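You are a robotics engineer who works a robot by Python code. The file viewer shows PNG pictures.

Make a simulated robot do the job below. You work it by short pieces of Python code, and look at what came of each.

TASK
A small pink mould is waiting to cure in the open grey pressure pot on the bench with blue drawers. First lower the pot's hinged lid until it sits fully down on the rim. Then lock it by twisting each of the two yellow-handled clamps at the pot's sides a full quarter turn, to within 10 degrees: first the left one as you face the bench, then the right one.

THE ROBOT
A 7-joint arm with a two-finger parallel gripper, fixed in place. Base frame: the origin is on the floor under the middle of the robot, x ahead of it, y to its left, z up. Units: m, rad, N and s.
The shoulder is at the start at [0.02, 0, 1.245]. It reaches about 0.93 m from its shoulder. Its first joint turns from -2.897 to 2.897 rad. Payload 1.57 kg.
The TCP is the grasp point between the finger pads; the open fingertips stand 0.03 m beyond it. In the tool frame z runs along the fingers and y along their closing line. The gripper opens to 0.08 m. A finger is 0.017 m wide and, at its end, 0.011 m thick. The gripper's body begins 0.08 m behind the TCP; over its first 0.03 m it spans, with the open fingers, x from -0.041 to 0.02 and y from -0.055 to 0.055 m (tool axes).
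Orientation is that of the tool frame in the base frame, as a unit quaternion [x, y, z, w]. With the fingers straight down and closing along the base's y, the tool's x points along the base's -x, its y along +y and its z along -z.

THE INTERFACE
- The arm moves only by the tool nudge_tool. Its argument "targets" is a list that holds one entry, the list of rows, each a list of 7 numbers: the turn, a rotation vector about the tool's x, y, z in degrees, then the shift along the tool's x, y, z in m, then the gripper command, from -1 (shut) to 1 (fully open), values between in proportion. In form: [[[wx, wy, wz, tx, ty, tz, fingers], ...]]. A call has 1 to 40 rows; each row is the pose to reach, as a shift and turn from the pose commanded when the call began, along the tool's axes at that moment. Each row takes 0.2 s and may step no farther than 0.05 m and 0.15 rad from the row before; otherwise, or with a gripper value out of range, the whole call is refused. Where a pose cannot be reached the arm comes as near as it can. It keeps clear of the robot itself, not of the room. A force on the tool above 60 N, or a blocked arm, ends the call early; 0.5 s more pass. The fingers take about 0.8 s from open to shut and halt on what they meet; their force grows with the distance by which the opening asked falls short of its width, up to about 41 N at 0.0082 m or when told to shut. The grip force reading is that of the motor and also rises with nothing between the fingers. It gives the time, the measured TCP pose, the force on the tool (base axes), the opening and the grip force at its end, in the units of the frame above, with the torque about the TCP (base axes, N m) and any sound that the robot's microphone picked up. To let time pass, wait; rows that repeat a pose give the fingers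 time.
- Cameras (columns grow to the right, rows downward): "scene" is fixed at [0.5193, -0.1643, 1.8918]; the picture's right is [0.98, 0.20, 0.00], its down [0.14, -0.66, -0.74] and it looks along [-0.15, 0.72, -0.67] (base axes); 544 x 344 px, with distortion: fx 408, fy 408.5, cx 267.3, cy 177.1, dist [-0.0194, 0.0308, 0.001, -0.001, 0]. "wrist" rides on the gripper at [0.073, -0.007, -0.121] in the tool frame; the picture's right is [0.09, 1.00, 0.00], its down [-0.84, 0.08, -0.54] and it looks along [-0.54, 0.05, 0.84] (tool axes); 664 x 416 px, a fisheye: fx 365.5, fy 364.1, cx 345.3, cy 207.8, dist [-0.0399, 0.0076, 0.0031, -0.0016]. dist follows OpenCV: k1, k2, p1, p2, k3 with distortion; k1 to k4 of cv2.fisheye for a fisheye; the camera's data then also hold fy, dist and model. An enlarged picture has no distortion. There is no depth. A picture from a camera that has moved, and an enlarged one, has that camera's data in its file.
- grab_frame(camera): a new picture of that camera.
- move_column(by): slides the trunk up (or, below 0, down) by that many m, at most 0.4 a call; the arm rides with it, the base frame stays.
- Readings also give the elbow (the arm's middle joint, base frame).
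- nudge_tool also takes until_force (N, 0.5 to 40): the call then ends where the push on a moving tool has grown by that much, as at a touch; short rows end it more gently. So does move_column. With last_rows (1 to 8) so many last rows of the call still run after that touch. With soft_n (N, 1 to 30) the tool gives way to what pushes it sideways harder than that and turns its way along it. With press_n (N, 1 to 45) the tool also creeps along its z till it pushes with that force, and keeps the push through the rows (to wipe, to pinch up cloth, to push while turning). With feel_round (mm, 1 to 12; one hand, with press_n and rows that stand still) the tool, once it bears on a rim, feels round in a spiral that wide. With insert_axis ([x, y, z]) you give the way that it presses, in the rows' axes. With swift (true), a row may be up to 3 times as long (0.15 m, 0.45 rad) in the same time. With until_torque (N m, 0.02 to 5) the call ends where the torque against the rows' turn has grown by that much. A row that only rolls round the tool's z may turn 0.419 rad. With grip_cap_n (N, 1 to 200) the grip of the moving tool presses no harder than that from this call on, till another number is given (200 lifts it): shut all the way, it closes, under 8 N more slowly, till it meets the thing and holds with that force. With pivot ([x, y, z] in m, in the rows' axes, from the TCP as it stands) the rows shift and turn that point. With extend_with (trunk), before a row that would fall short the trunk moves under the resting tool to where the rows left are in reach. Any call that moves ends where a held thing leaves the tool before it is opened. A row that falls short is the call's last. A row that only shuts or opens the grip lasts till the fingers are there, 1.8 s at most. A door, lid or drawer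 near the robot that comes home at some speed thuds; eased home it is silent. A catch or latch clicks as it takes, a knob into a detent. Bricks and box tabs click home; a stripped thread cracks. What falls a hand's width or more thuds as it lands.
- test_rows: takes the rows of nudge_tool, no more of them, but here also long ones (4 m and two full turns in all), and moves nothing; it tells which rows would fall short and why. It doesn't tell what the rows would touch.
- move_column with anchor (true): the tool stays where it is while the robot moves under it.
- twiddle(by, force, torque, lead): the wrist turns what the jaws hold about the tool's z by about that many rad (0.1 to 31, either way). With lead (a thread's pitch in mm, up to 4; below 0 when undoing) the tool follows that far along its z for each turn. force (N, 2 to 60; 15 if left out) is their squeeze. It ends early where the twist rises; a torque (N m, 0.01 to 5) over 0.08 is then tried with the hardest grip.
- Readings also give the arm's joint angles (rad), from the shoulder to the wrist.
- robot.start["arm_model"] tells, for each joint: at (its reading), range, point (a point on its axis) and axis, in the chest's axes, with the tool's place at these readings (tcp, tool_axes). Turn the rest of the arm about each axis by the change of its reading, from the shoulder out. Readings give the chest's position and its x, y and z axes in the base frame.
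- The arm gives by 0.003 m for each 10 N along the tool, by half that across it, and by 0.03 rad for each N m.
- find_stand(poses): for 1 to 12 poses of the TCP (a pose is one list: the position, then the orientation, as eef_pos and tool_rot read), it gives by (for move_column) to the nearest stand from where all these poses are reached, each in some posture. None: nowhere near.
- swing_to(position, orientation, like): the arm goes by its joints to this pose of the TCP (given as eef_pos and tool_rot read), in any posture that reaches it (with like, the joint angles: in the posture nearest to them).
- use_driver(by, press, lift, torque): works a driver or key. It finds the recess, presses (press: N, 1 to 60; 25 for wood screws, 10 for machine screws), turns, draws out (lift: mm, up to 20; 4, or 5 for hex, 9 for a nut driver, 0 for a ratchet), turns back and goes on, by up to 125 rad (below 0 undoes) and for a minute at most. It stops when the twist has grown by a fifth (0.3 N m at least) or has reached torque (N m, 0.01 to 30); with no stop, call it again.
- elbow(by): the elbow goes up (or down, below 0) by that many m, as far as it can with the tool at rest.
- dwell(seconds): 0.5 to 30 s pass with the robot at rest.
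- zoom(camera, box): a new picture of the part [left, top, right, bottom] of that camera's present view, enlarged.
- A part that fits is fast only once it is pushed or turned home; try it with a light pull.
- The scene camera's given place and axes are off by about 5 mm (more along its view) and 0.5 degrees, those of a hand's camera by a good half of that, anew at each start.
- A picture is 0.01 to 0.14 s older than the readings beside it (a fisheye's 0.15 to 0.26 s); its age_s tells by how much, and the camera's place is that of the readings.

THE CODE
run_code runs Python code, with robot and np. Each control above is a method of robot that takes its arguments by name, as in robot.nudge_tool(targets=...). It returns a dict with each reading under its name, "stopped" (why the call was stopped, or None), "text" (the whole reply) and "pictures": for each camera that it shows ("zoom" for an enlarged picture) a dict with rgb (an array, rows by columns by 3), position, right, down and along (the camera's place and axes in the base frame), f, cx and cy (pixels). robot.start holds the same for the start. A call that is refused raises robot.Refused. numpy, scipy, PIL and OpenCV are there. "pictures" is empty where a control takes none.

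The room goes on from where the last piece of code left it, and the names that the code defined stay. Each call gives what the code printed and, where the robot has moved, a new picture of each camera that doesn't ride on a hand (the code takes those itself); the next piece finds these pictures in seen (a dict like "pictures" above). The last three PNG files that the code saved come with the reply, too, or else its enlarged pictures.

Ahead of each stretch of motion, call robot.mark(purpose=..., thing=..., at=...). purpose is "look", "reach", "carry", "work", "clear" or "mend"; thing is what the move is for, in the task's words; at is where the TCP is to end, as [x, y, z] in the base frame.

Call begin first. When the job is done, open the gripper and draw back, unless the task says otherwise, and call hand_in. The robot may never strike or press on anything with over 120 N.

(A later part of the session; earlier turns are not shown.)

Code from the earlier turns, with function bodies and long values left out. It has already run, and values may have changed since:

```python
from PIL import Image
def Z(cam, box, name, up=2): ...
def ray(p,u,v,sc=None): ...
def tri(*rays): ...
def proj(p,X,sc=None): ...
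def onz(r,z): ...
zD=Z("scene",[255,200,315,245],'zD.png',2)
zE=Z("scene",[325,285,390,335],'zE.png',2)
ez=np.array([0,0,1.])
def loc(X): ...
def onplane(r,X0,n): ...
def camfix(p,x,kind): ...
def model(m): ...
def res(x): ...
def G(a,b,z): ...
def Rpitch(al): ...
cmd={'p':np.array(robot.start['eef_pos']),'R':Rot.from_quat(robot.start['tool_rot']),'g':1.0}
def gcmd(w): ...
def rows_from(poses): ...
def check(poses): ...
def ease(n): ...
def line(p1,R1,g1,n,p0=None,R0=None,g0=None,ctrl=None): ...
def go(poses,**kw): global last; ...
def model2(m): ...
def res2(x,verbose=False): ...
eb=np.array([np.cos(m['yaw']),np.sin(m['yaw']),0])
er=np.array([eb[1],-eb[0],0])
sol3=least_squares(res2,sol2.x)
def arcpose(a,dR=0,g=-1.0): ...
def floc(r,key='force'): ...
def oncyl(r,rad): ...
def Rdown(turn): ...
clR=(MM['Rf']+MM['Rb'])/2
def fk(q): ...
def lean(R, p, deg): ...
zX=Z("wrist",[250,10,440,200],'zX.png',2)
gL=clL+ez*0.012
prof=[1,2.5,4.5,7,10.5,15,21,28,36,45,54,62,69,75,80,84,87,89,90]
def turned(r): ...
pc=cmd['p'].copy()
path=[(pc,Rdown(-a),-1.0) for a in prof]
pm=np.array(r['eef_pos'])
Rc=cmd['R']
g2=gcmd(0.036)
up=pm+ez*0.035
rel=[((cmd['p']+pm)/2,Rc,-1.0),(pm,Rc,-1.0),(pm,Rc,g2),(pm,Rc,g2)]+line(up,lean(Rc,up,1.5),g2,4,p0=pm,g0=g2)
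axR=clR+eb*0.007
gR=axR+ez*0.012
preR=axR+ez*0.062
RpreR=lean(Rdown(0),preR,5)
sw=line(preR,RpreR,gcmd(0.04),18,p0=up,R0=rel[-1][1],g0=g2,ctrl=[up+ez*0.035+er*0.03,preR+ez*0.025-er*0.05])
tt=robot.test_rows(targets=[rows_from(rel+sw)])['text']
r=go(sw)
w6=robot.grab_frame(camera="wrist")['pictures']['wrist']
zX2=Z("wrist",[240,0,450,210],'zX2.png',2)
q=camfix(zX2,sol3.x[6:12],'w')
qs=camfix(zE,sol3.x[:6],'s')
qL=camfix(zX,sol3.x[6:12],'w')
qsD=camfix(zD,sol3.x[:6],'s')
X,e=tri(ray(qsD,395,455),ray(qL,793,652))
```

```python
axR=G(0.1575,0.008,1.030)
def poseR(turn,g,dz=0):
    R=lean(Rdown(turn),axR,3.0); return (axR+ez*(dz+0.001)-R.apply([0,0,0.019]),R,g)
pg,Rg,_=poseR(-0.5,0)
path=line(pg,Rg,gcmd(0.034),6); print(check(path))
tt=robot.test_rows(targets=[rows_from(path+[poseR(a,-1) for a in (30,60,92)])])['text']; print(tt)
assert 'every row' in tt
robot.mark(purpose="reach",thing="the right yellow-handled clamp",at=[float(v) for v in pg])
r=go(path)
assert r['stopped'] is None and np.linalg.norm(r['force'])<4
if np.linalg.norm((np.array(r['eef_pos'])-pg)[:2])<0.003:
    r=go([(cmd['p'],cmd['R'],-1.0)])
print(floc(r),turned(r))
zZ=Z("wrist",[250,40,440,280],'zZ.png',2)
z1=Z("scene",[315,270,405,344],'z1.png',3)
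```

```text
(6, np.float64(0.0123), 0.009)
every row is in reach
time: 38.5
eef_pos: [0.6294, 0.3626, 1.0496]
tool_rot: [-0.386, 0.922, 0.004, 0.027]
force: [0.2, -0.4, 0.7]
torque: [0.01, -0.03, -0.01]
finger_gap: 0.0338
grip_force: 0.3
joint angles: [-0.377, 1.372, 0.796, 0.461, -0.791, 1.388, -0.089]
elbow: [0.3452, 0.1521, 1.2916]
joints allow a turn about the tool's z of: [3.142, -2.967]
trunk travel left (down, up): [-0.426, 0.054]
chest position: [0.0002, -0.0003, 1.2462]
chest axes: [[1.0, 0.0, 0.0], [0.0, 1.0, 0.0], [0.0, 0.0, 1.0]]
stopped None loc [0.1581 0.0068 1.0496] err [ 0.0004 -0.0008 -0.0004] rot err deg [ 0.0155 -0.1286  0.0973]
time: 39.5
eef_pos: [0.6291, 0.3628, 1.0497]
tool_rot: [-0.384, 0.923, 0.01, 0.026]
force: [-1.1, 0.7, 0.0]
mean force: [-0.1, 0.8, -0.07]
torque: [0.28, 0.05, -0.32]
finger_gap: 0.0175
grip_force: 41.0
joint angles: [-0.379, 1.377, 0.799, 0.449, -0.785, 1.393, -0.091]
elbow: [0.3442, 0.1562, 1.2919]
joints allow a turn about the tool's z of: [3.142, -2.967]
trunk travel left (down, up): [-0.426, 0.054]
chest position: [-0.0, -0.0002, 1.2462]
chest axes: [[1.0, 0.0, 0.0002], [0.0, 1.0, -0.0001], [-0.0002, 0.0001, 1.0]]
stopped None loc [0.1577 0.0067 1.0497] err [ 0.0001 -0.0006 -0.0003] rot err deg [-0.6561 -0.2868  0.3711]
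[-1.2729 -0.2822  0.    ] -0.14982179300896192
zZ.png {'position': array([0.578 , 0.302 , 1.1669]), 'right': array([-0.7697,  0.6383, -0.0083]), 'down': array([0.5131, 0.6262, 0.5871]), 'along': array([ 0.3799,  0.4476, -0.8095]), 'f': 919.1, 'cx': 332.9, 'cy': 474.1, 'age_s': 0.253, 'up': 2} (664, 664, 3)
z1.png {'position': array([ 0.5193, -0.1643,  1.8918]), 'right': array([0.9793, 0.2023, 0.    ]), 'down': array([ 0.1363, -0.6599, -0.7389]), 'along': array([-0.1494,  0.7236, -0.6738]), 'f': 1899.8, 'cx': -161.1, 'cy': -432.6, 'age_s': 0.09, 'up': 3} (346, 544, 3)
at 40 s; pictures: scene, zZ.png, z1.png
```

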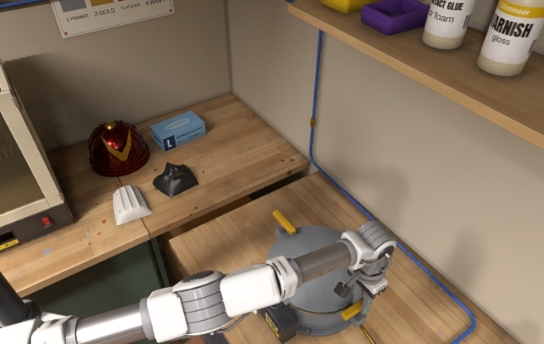

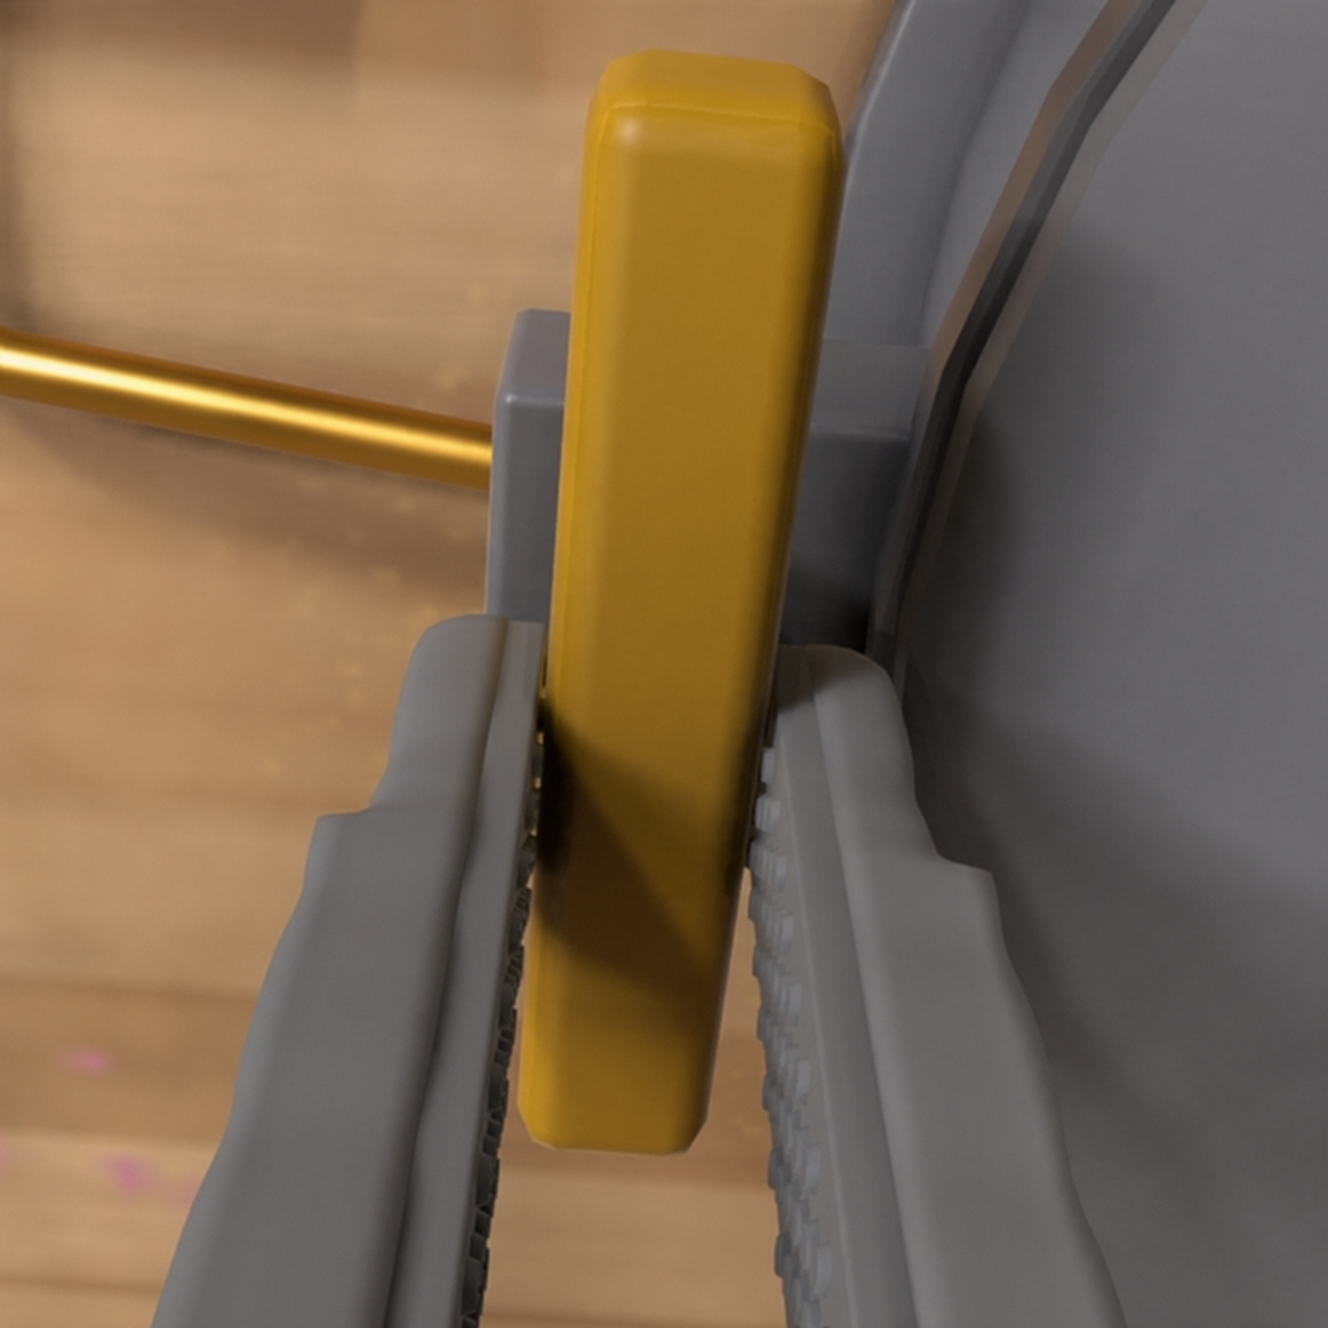

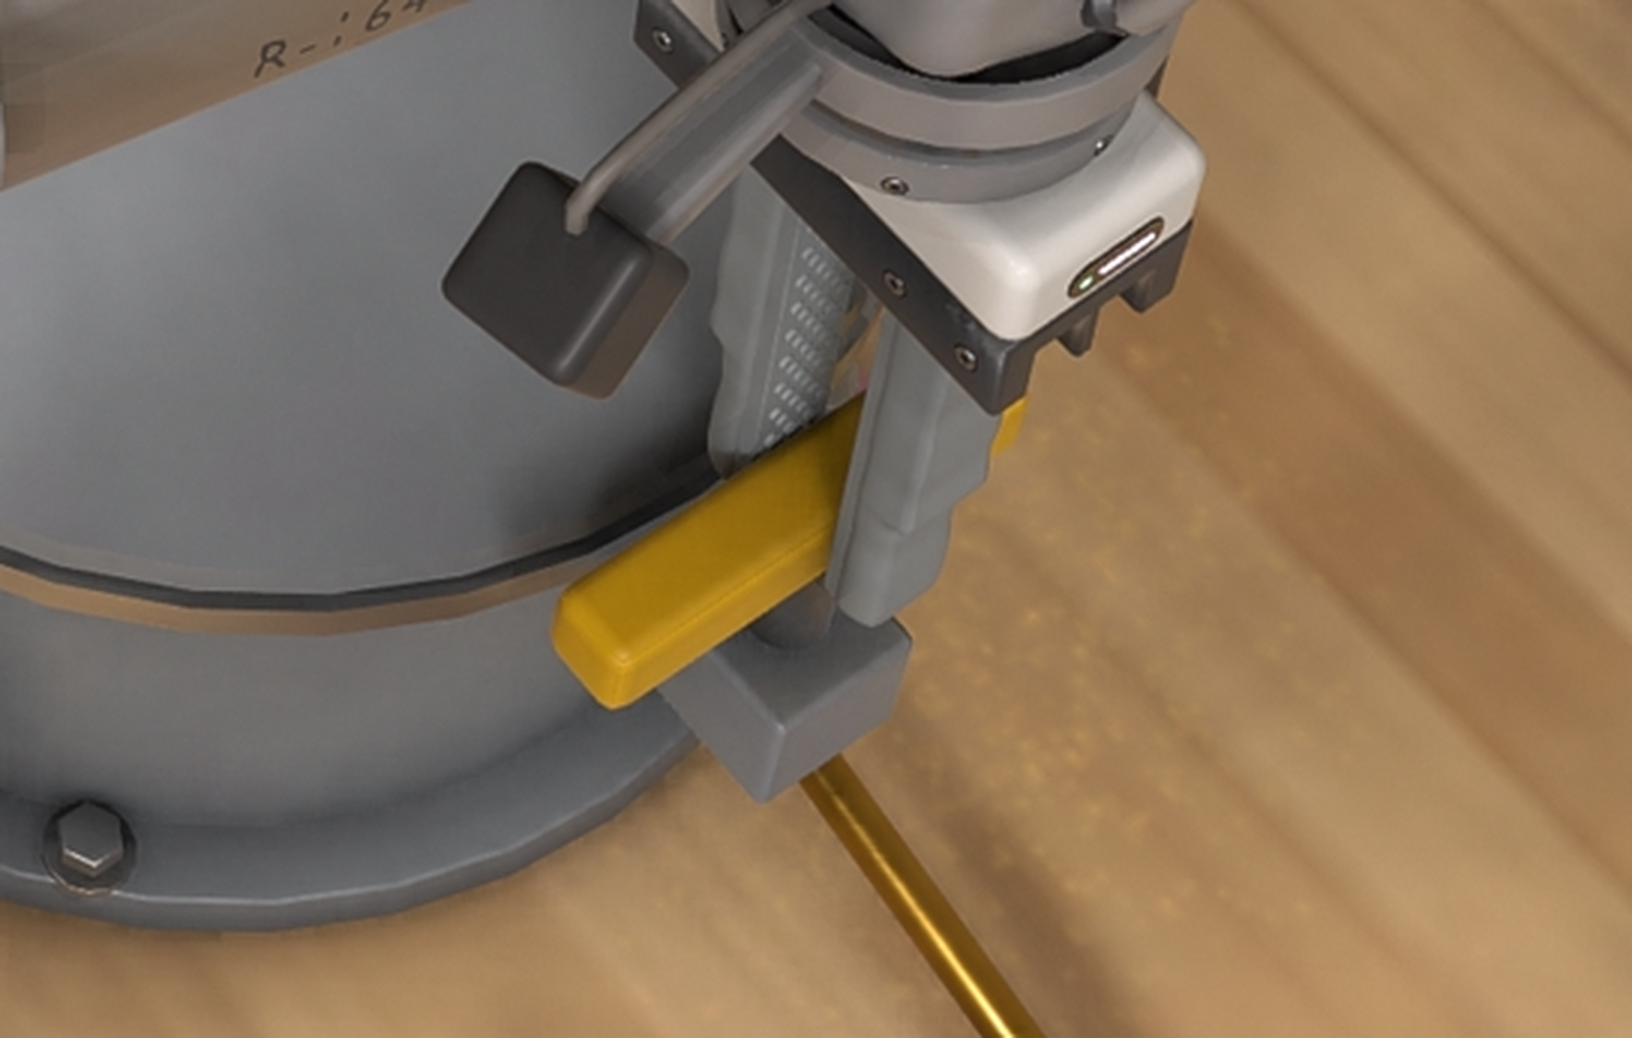

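```python
robot.mark(purpose="work",thing="the right yellow-handled clamp",at=[float(v) for v in pg])
path=[poseR(a,-1.0) for a in prof]
r=go(path,until_torque=1.0)
print('turn cw',turned(r),floc(r))
z2=Z("wrist",[250,40,440,280],'z2.png',2)
z3=Z("scene",[315,270,405,344],'z3.png',3)
```

```text
time: 43.6
eef_pos: [0.629, 0.3607, 1.0494]
tool_rot: [0.383, 0.923, 0.008, 0.021]
force: [7.2, 0.0, 0.0]
torque: [-0.96, 0.23, 0.28]
finger_gap: 0.0184
grip_force: 41.0
joint angles: [-0.419, 1.37, 0.67, 0.408, -0.688, 1.414, 1.461]
elbow: [0.338, 0.1644, 1.2908]
joints allow a turn about the tool's z of: [1.571, -4.538]
trunk travel left (down, up): [-0.426, 0.054]
chest position: [0.0011, 0.0001, 1.2438]
chest axes: [[1.0, 0.0, -0.0006], [0.0, 1.0, -0.0001], [0.0006, 0.0001, 1.0]]
stopped None loc [0.1591 0.0052 1.0494] err [ 0.     -0.0027 -0.0006] rot err deg [ 1.1403 -1.1397  0.0665]
turn cw 90.13165959269678 [5.0939 5.0884 0.    ]
z2.png {'position': array([0.5667, 0.4066, 1.1681]), 'right': array([0.6386, 0.769 , 0.0276]), 'down': array([ 0.6233, -0.5379,  0.5677]), 'along': array([ 0.4514, -0.3454, -0.8228]), 'f': 919.1, 'cx': 332.9, 'cy': 474.1, 'age_s': 0.224, 'up': 2} (664, 664, 3)
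z3.png {'position': array([ 0.5193, -0.1643,  1.8918]), 'right': array([0.9793, 0.2023, 0.    ]), 'down': array([ 0.1363, -0.6599, -0.7389]), 'along': array([-0.1494,  0.7236, -0.6738]), 'f': 1899.8, 'cx': -161.1, 'cy': -432.6, 'age_s': 0.061, 'up': 3} (346, 544, 3)
at 44 s; pictures: scene, z2.png, z3.png
```

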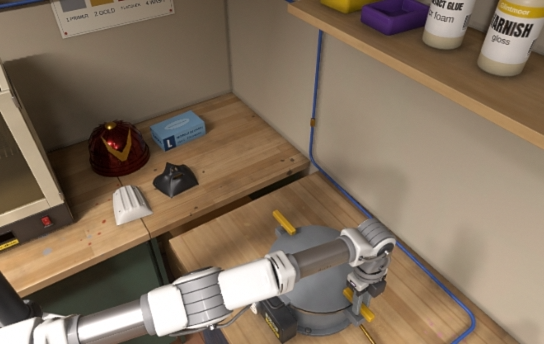

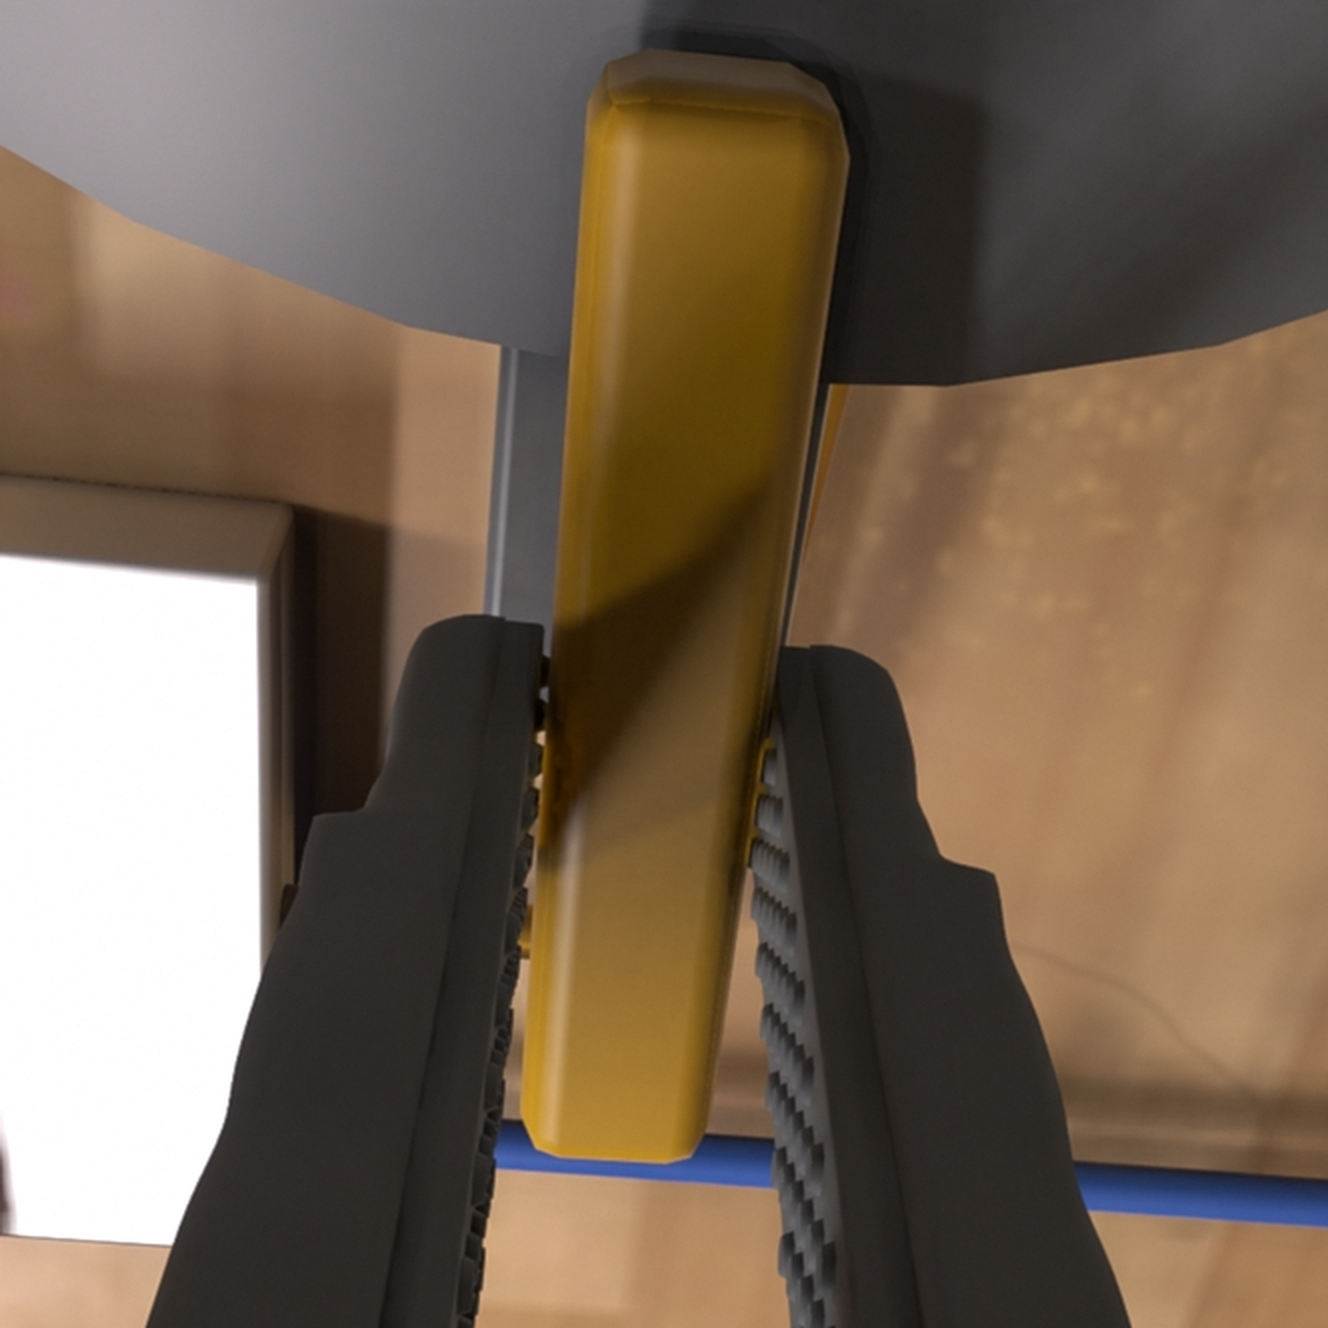

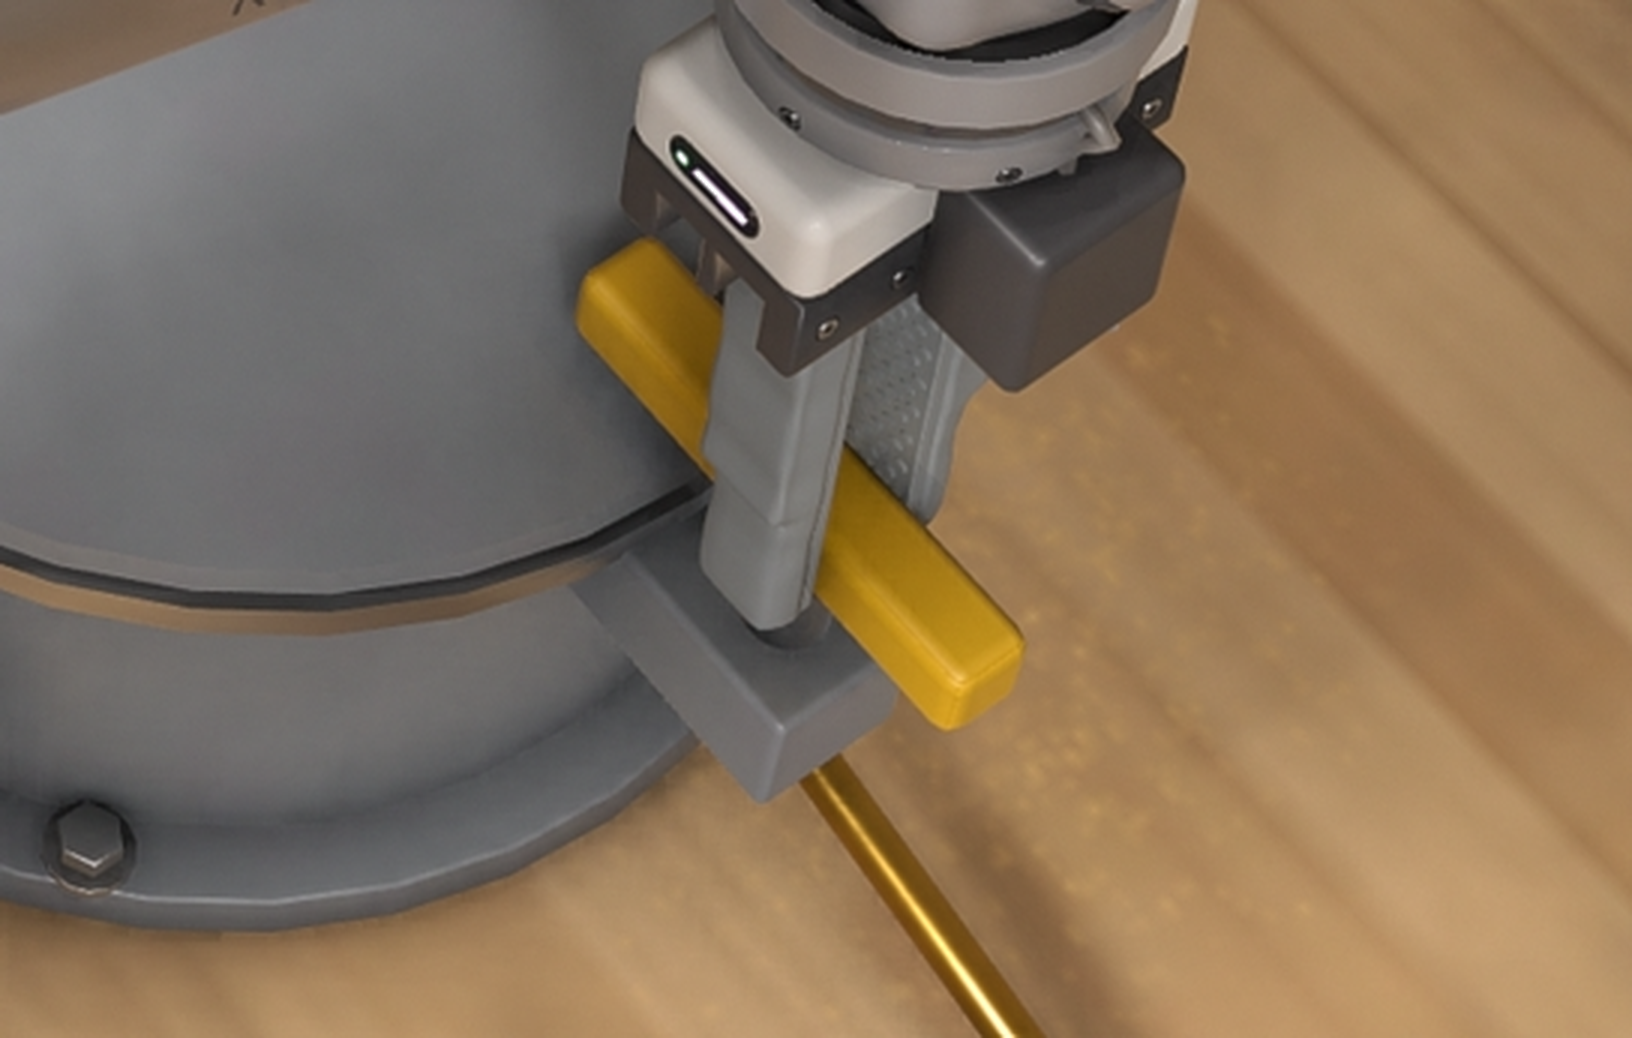

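```python
p0=cmd['p'].copy(); Rc=cmd['R']; g3=gcmd(0.04)
pe=G(0.02,-0.22,1.20)
upv=-Rc.apply([0,0,1])
path=[(p0,Rc,g3),(p0,Rc,g3)]
ret=line(pe,lean(Rdown(90),axR,10),1.0,15,g0=g3,ctrl=[p0+upv*0.07,p0+upv*0.13-eb*0.04])
for p,R,g in ret[:7]: print(loc(p+R.apply([0,0,0.03])),round((g+1)*0.04,3), round(np.linalg.norm(p+R.apply([0,0,-0.225])-[0.02,0,1.245]),4))
path+=ret; print(check(path))
tt=robot.test_rows(targets=[rows_from(path)])['text']; print(tt)
assert 'every row' in tt
robot.mark(purpose="clear",thing="the right yellow-handled clamp",at=[float(v) for v in pe])
r=go(path)
zF1=Z("scene",[235,200,395,344],'zF1.png',3)
zF2=Z("scene",[325,285,390,335],'zF2.png',2)
zF3=Z("scene",[255,200,315,245],'zF3.png',2)
```

```text
[0.1576 0.0085 1.0223] 0.04 0.6977
[0.1576 0.008  1.029 ] 0.042 0.6966
[0.1574 0.0067 1.0398] 0.044 0.6943
[0.1567 0.0037 1.0538] 0.047 0.6902
[ 0.1551 -0.0022  1.0702] 0.05 0.6832
[ 0.1515 -0.0121  1.0878] 0.054 0.6721
[ 0.1448 -0.0272  1.1054] 0.058 0.6557
(17, np.float64(0.04), 0.0128)
every row is in reach
time: 48.0
eef_pos: [0.3727, 0.2981, 1.1999]
tool_rot: [0.381, 0.921, 0.071, 0.05]
force: [-0.5, 0.0, -0.1]
torque: [0.01, 0.04, -0.03]
finger_gap: 0.0791
grip_force: 0.0
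joint angles: [0.044, 0.377, 0.922, 1.915, -0.452, 0.869, 1.876]
elbow: [0.1711, 0.0224, 1.5706]
joints allow a turn about the tool's z of: [1.396, -5.411]
trunk travel left (down, up): [-0.424, 0.056]
chest position: [0.0006, 0.0, 1.2435]
chest axes: [[1.0, 0.0, -0.0001], [0.0, 1.0, 0.0], [0.0001, 0.0, 1.0]]
stopped None loc [ 0.0221 -0.2203  1.1999] err [ 0.0013 -0.0016 -0.0001] rot err deg [-0.0224  0.2706  0.0019]
zF1.png {'position': array([ 0.5193, -0.1643,  1.8918]), 'right': array([0.9793, 0.2023, 0.    ]), 'down': array([ 0.1363, -0.6599, -0.7389]), 'along': array([-0.1494,  0.7236, -0.6738]), 'f': 978.2, 'cx': 157.0, 'cy': -54.9, 'age_s': 0.052, 'up': 3} (346, 544, 3)
zF2.png {'position': array([ 0.5193, -0.1643,  1.8918]), 'right': array([0.9793, 0.2023, 0.    ]), 'down': array([ 0.1363, -0.6599, -0.7389]), 'along': array([-0.1494,  0.7236, -0.6738]), 'f': 2813.8, 'cx': -351.9, 'cy': -744.3, 'age_s': 0.052, 'up': 2} (346, 544, 3)
zF3.png {'position': array([ 0.5193, -0.1643,  1.8918]), 'right': array([0.9793, 0.2023, 0.    ]), 'down': array([ 0.1363, -0.6599, -0.7389]), 'along': array([-0.1494,  0.7236, -0.6738]), 'f': 3133.8, 'cx': 135.9, 'cy': -175.8, 'age_s': 0.052, 'up': 2} (346, 544, 3)
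at 48 s; pictures: scene, zF1.png, zF2.png, zF3.png
```

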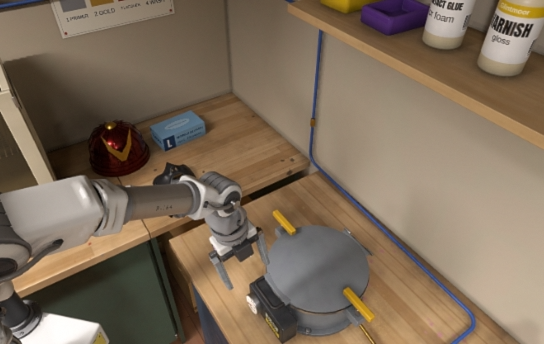

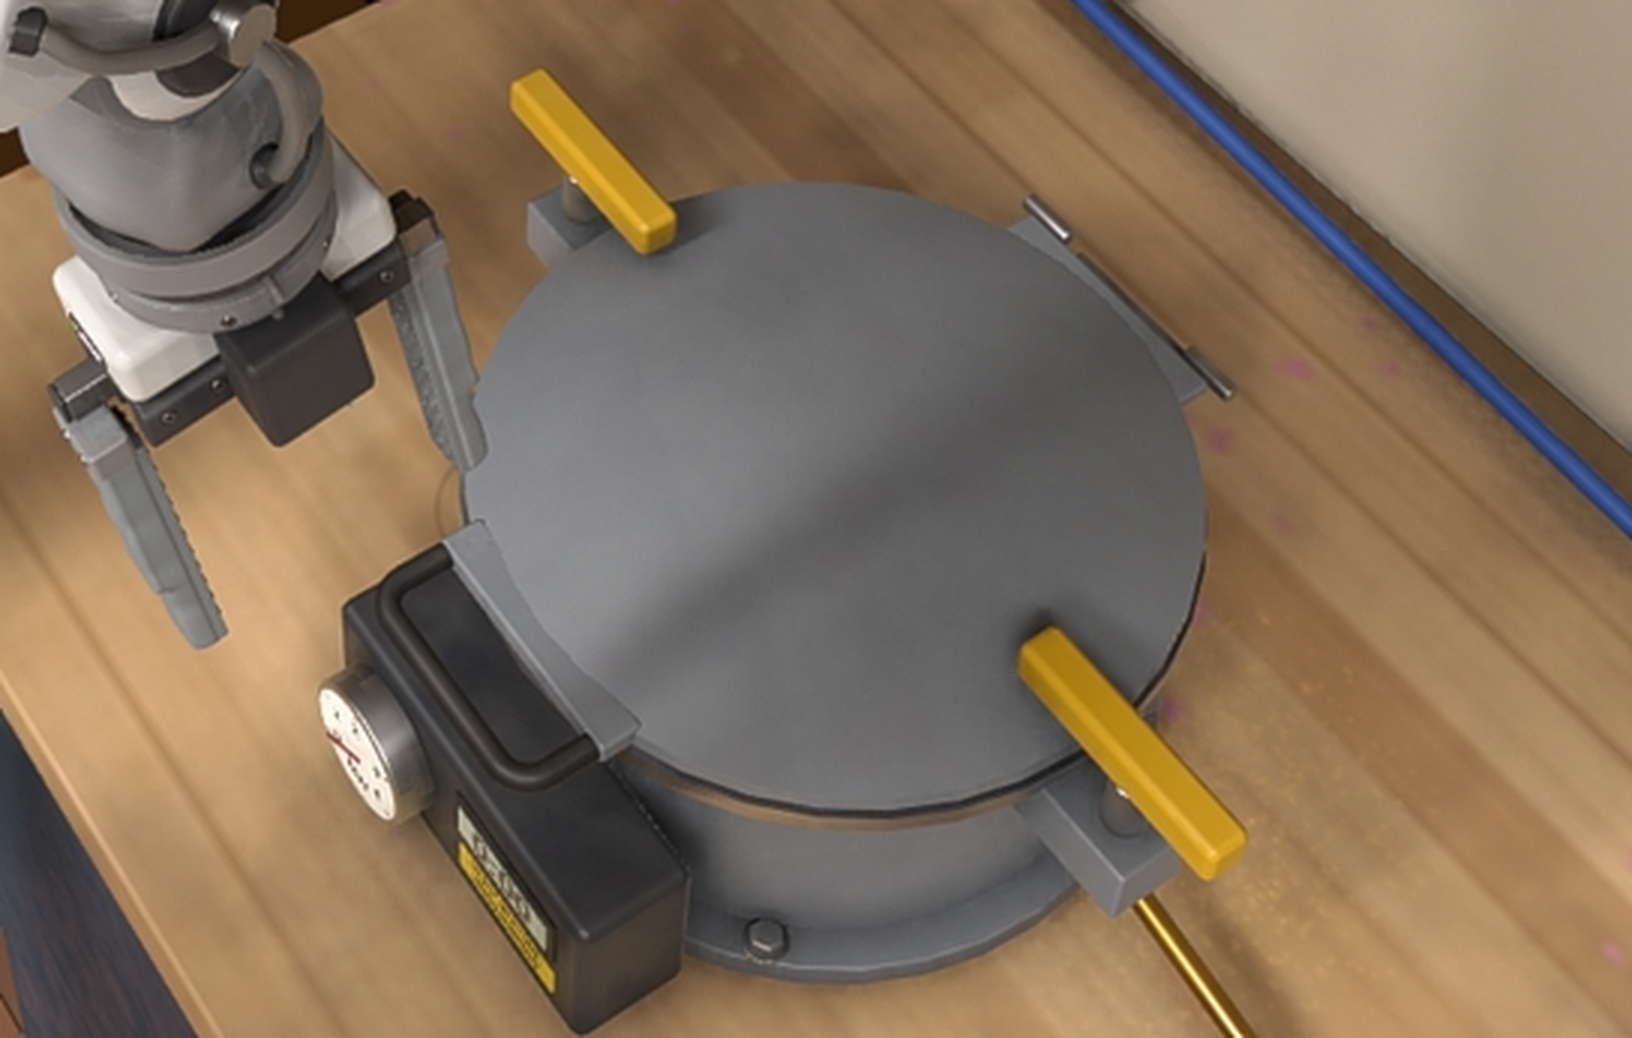

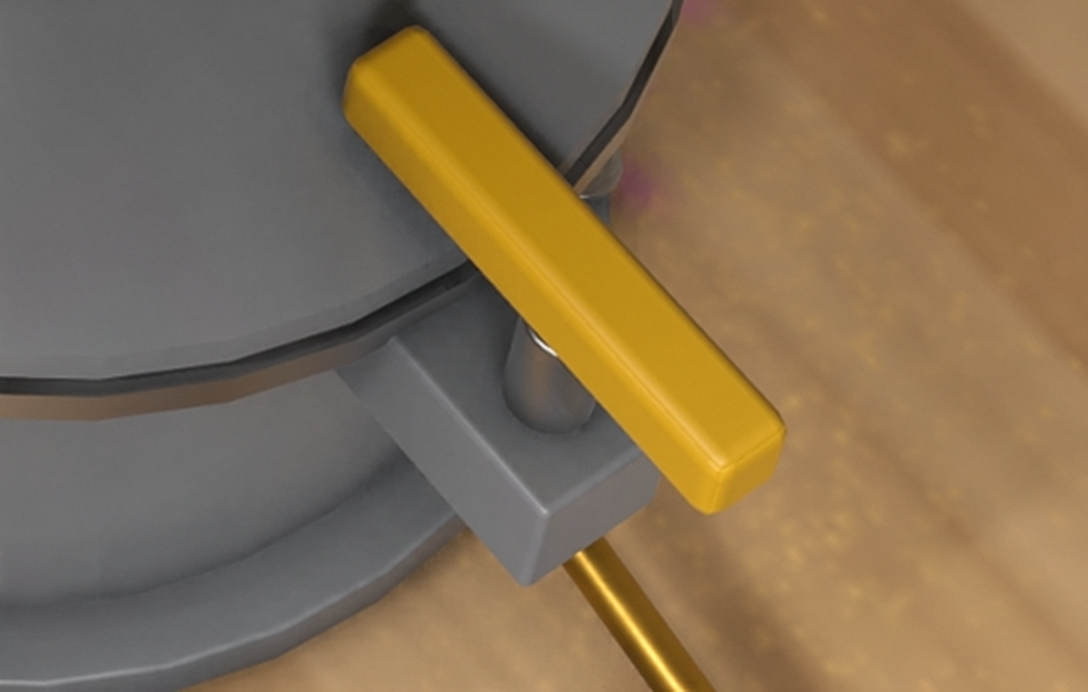

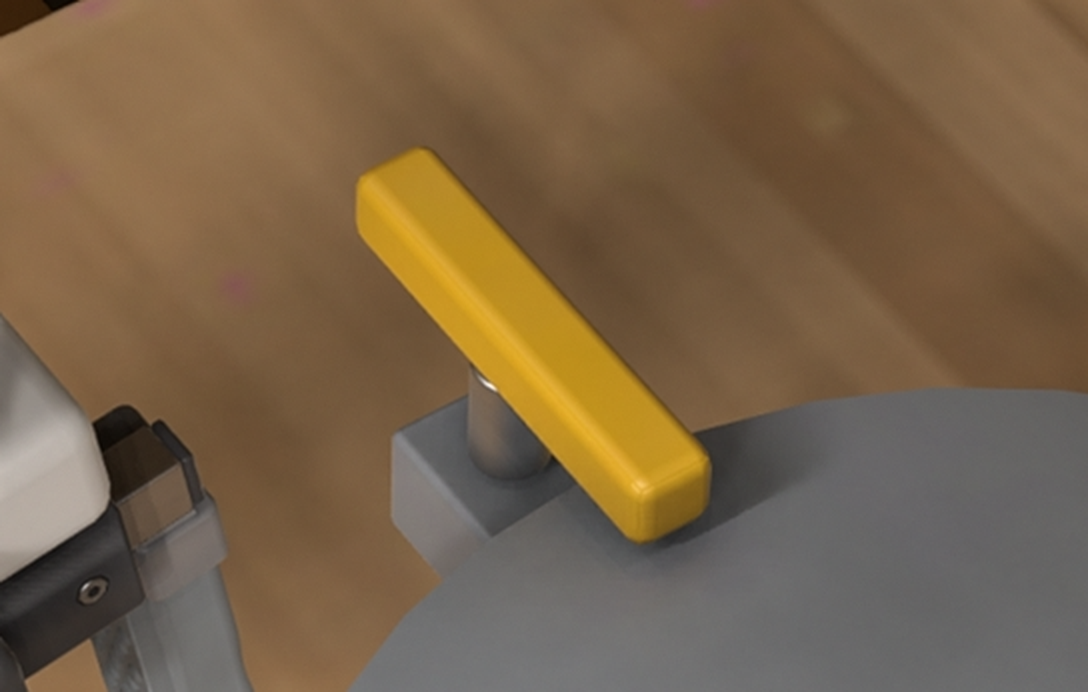

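```python
def hd(p,a,b):
    q=camfix(p,sol3.x[:6],'s'); d=onz(ray(q,*b),1.036)-onz(ray(q,*a),1.036); return np.degrees(np.arctan2(d[1],d[0]))
L0=hd(zD,(285,378),(655,187)); L1=hd(zF3,(700,442),(432,152))
R0=hd(zE,(335,376),(715,121)); R1=hd(zF2,(425,33),(779,414))
print(L0,L1,'left ccw',L1-L0); print(R0,R1,'right cw',R0-R1)
```

```text
45.88963079620522 135.2634149685617 left ccw 89.3737841723565
45.397149285506266 -44.545427372449886 right cw 89.94257665795615
at 48 s; pictures: none, as the robot has not moved
```

Request:
hand_in()

```text
Handed in.
```

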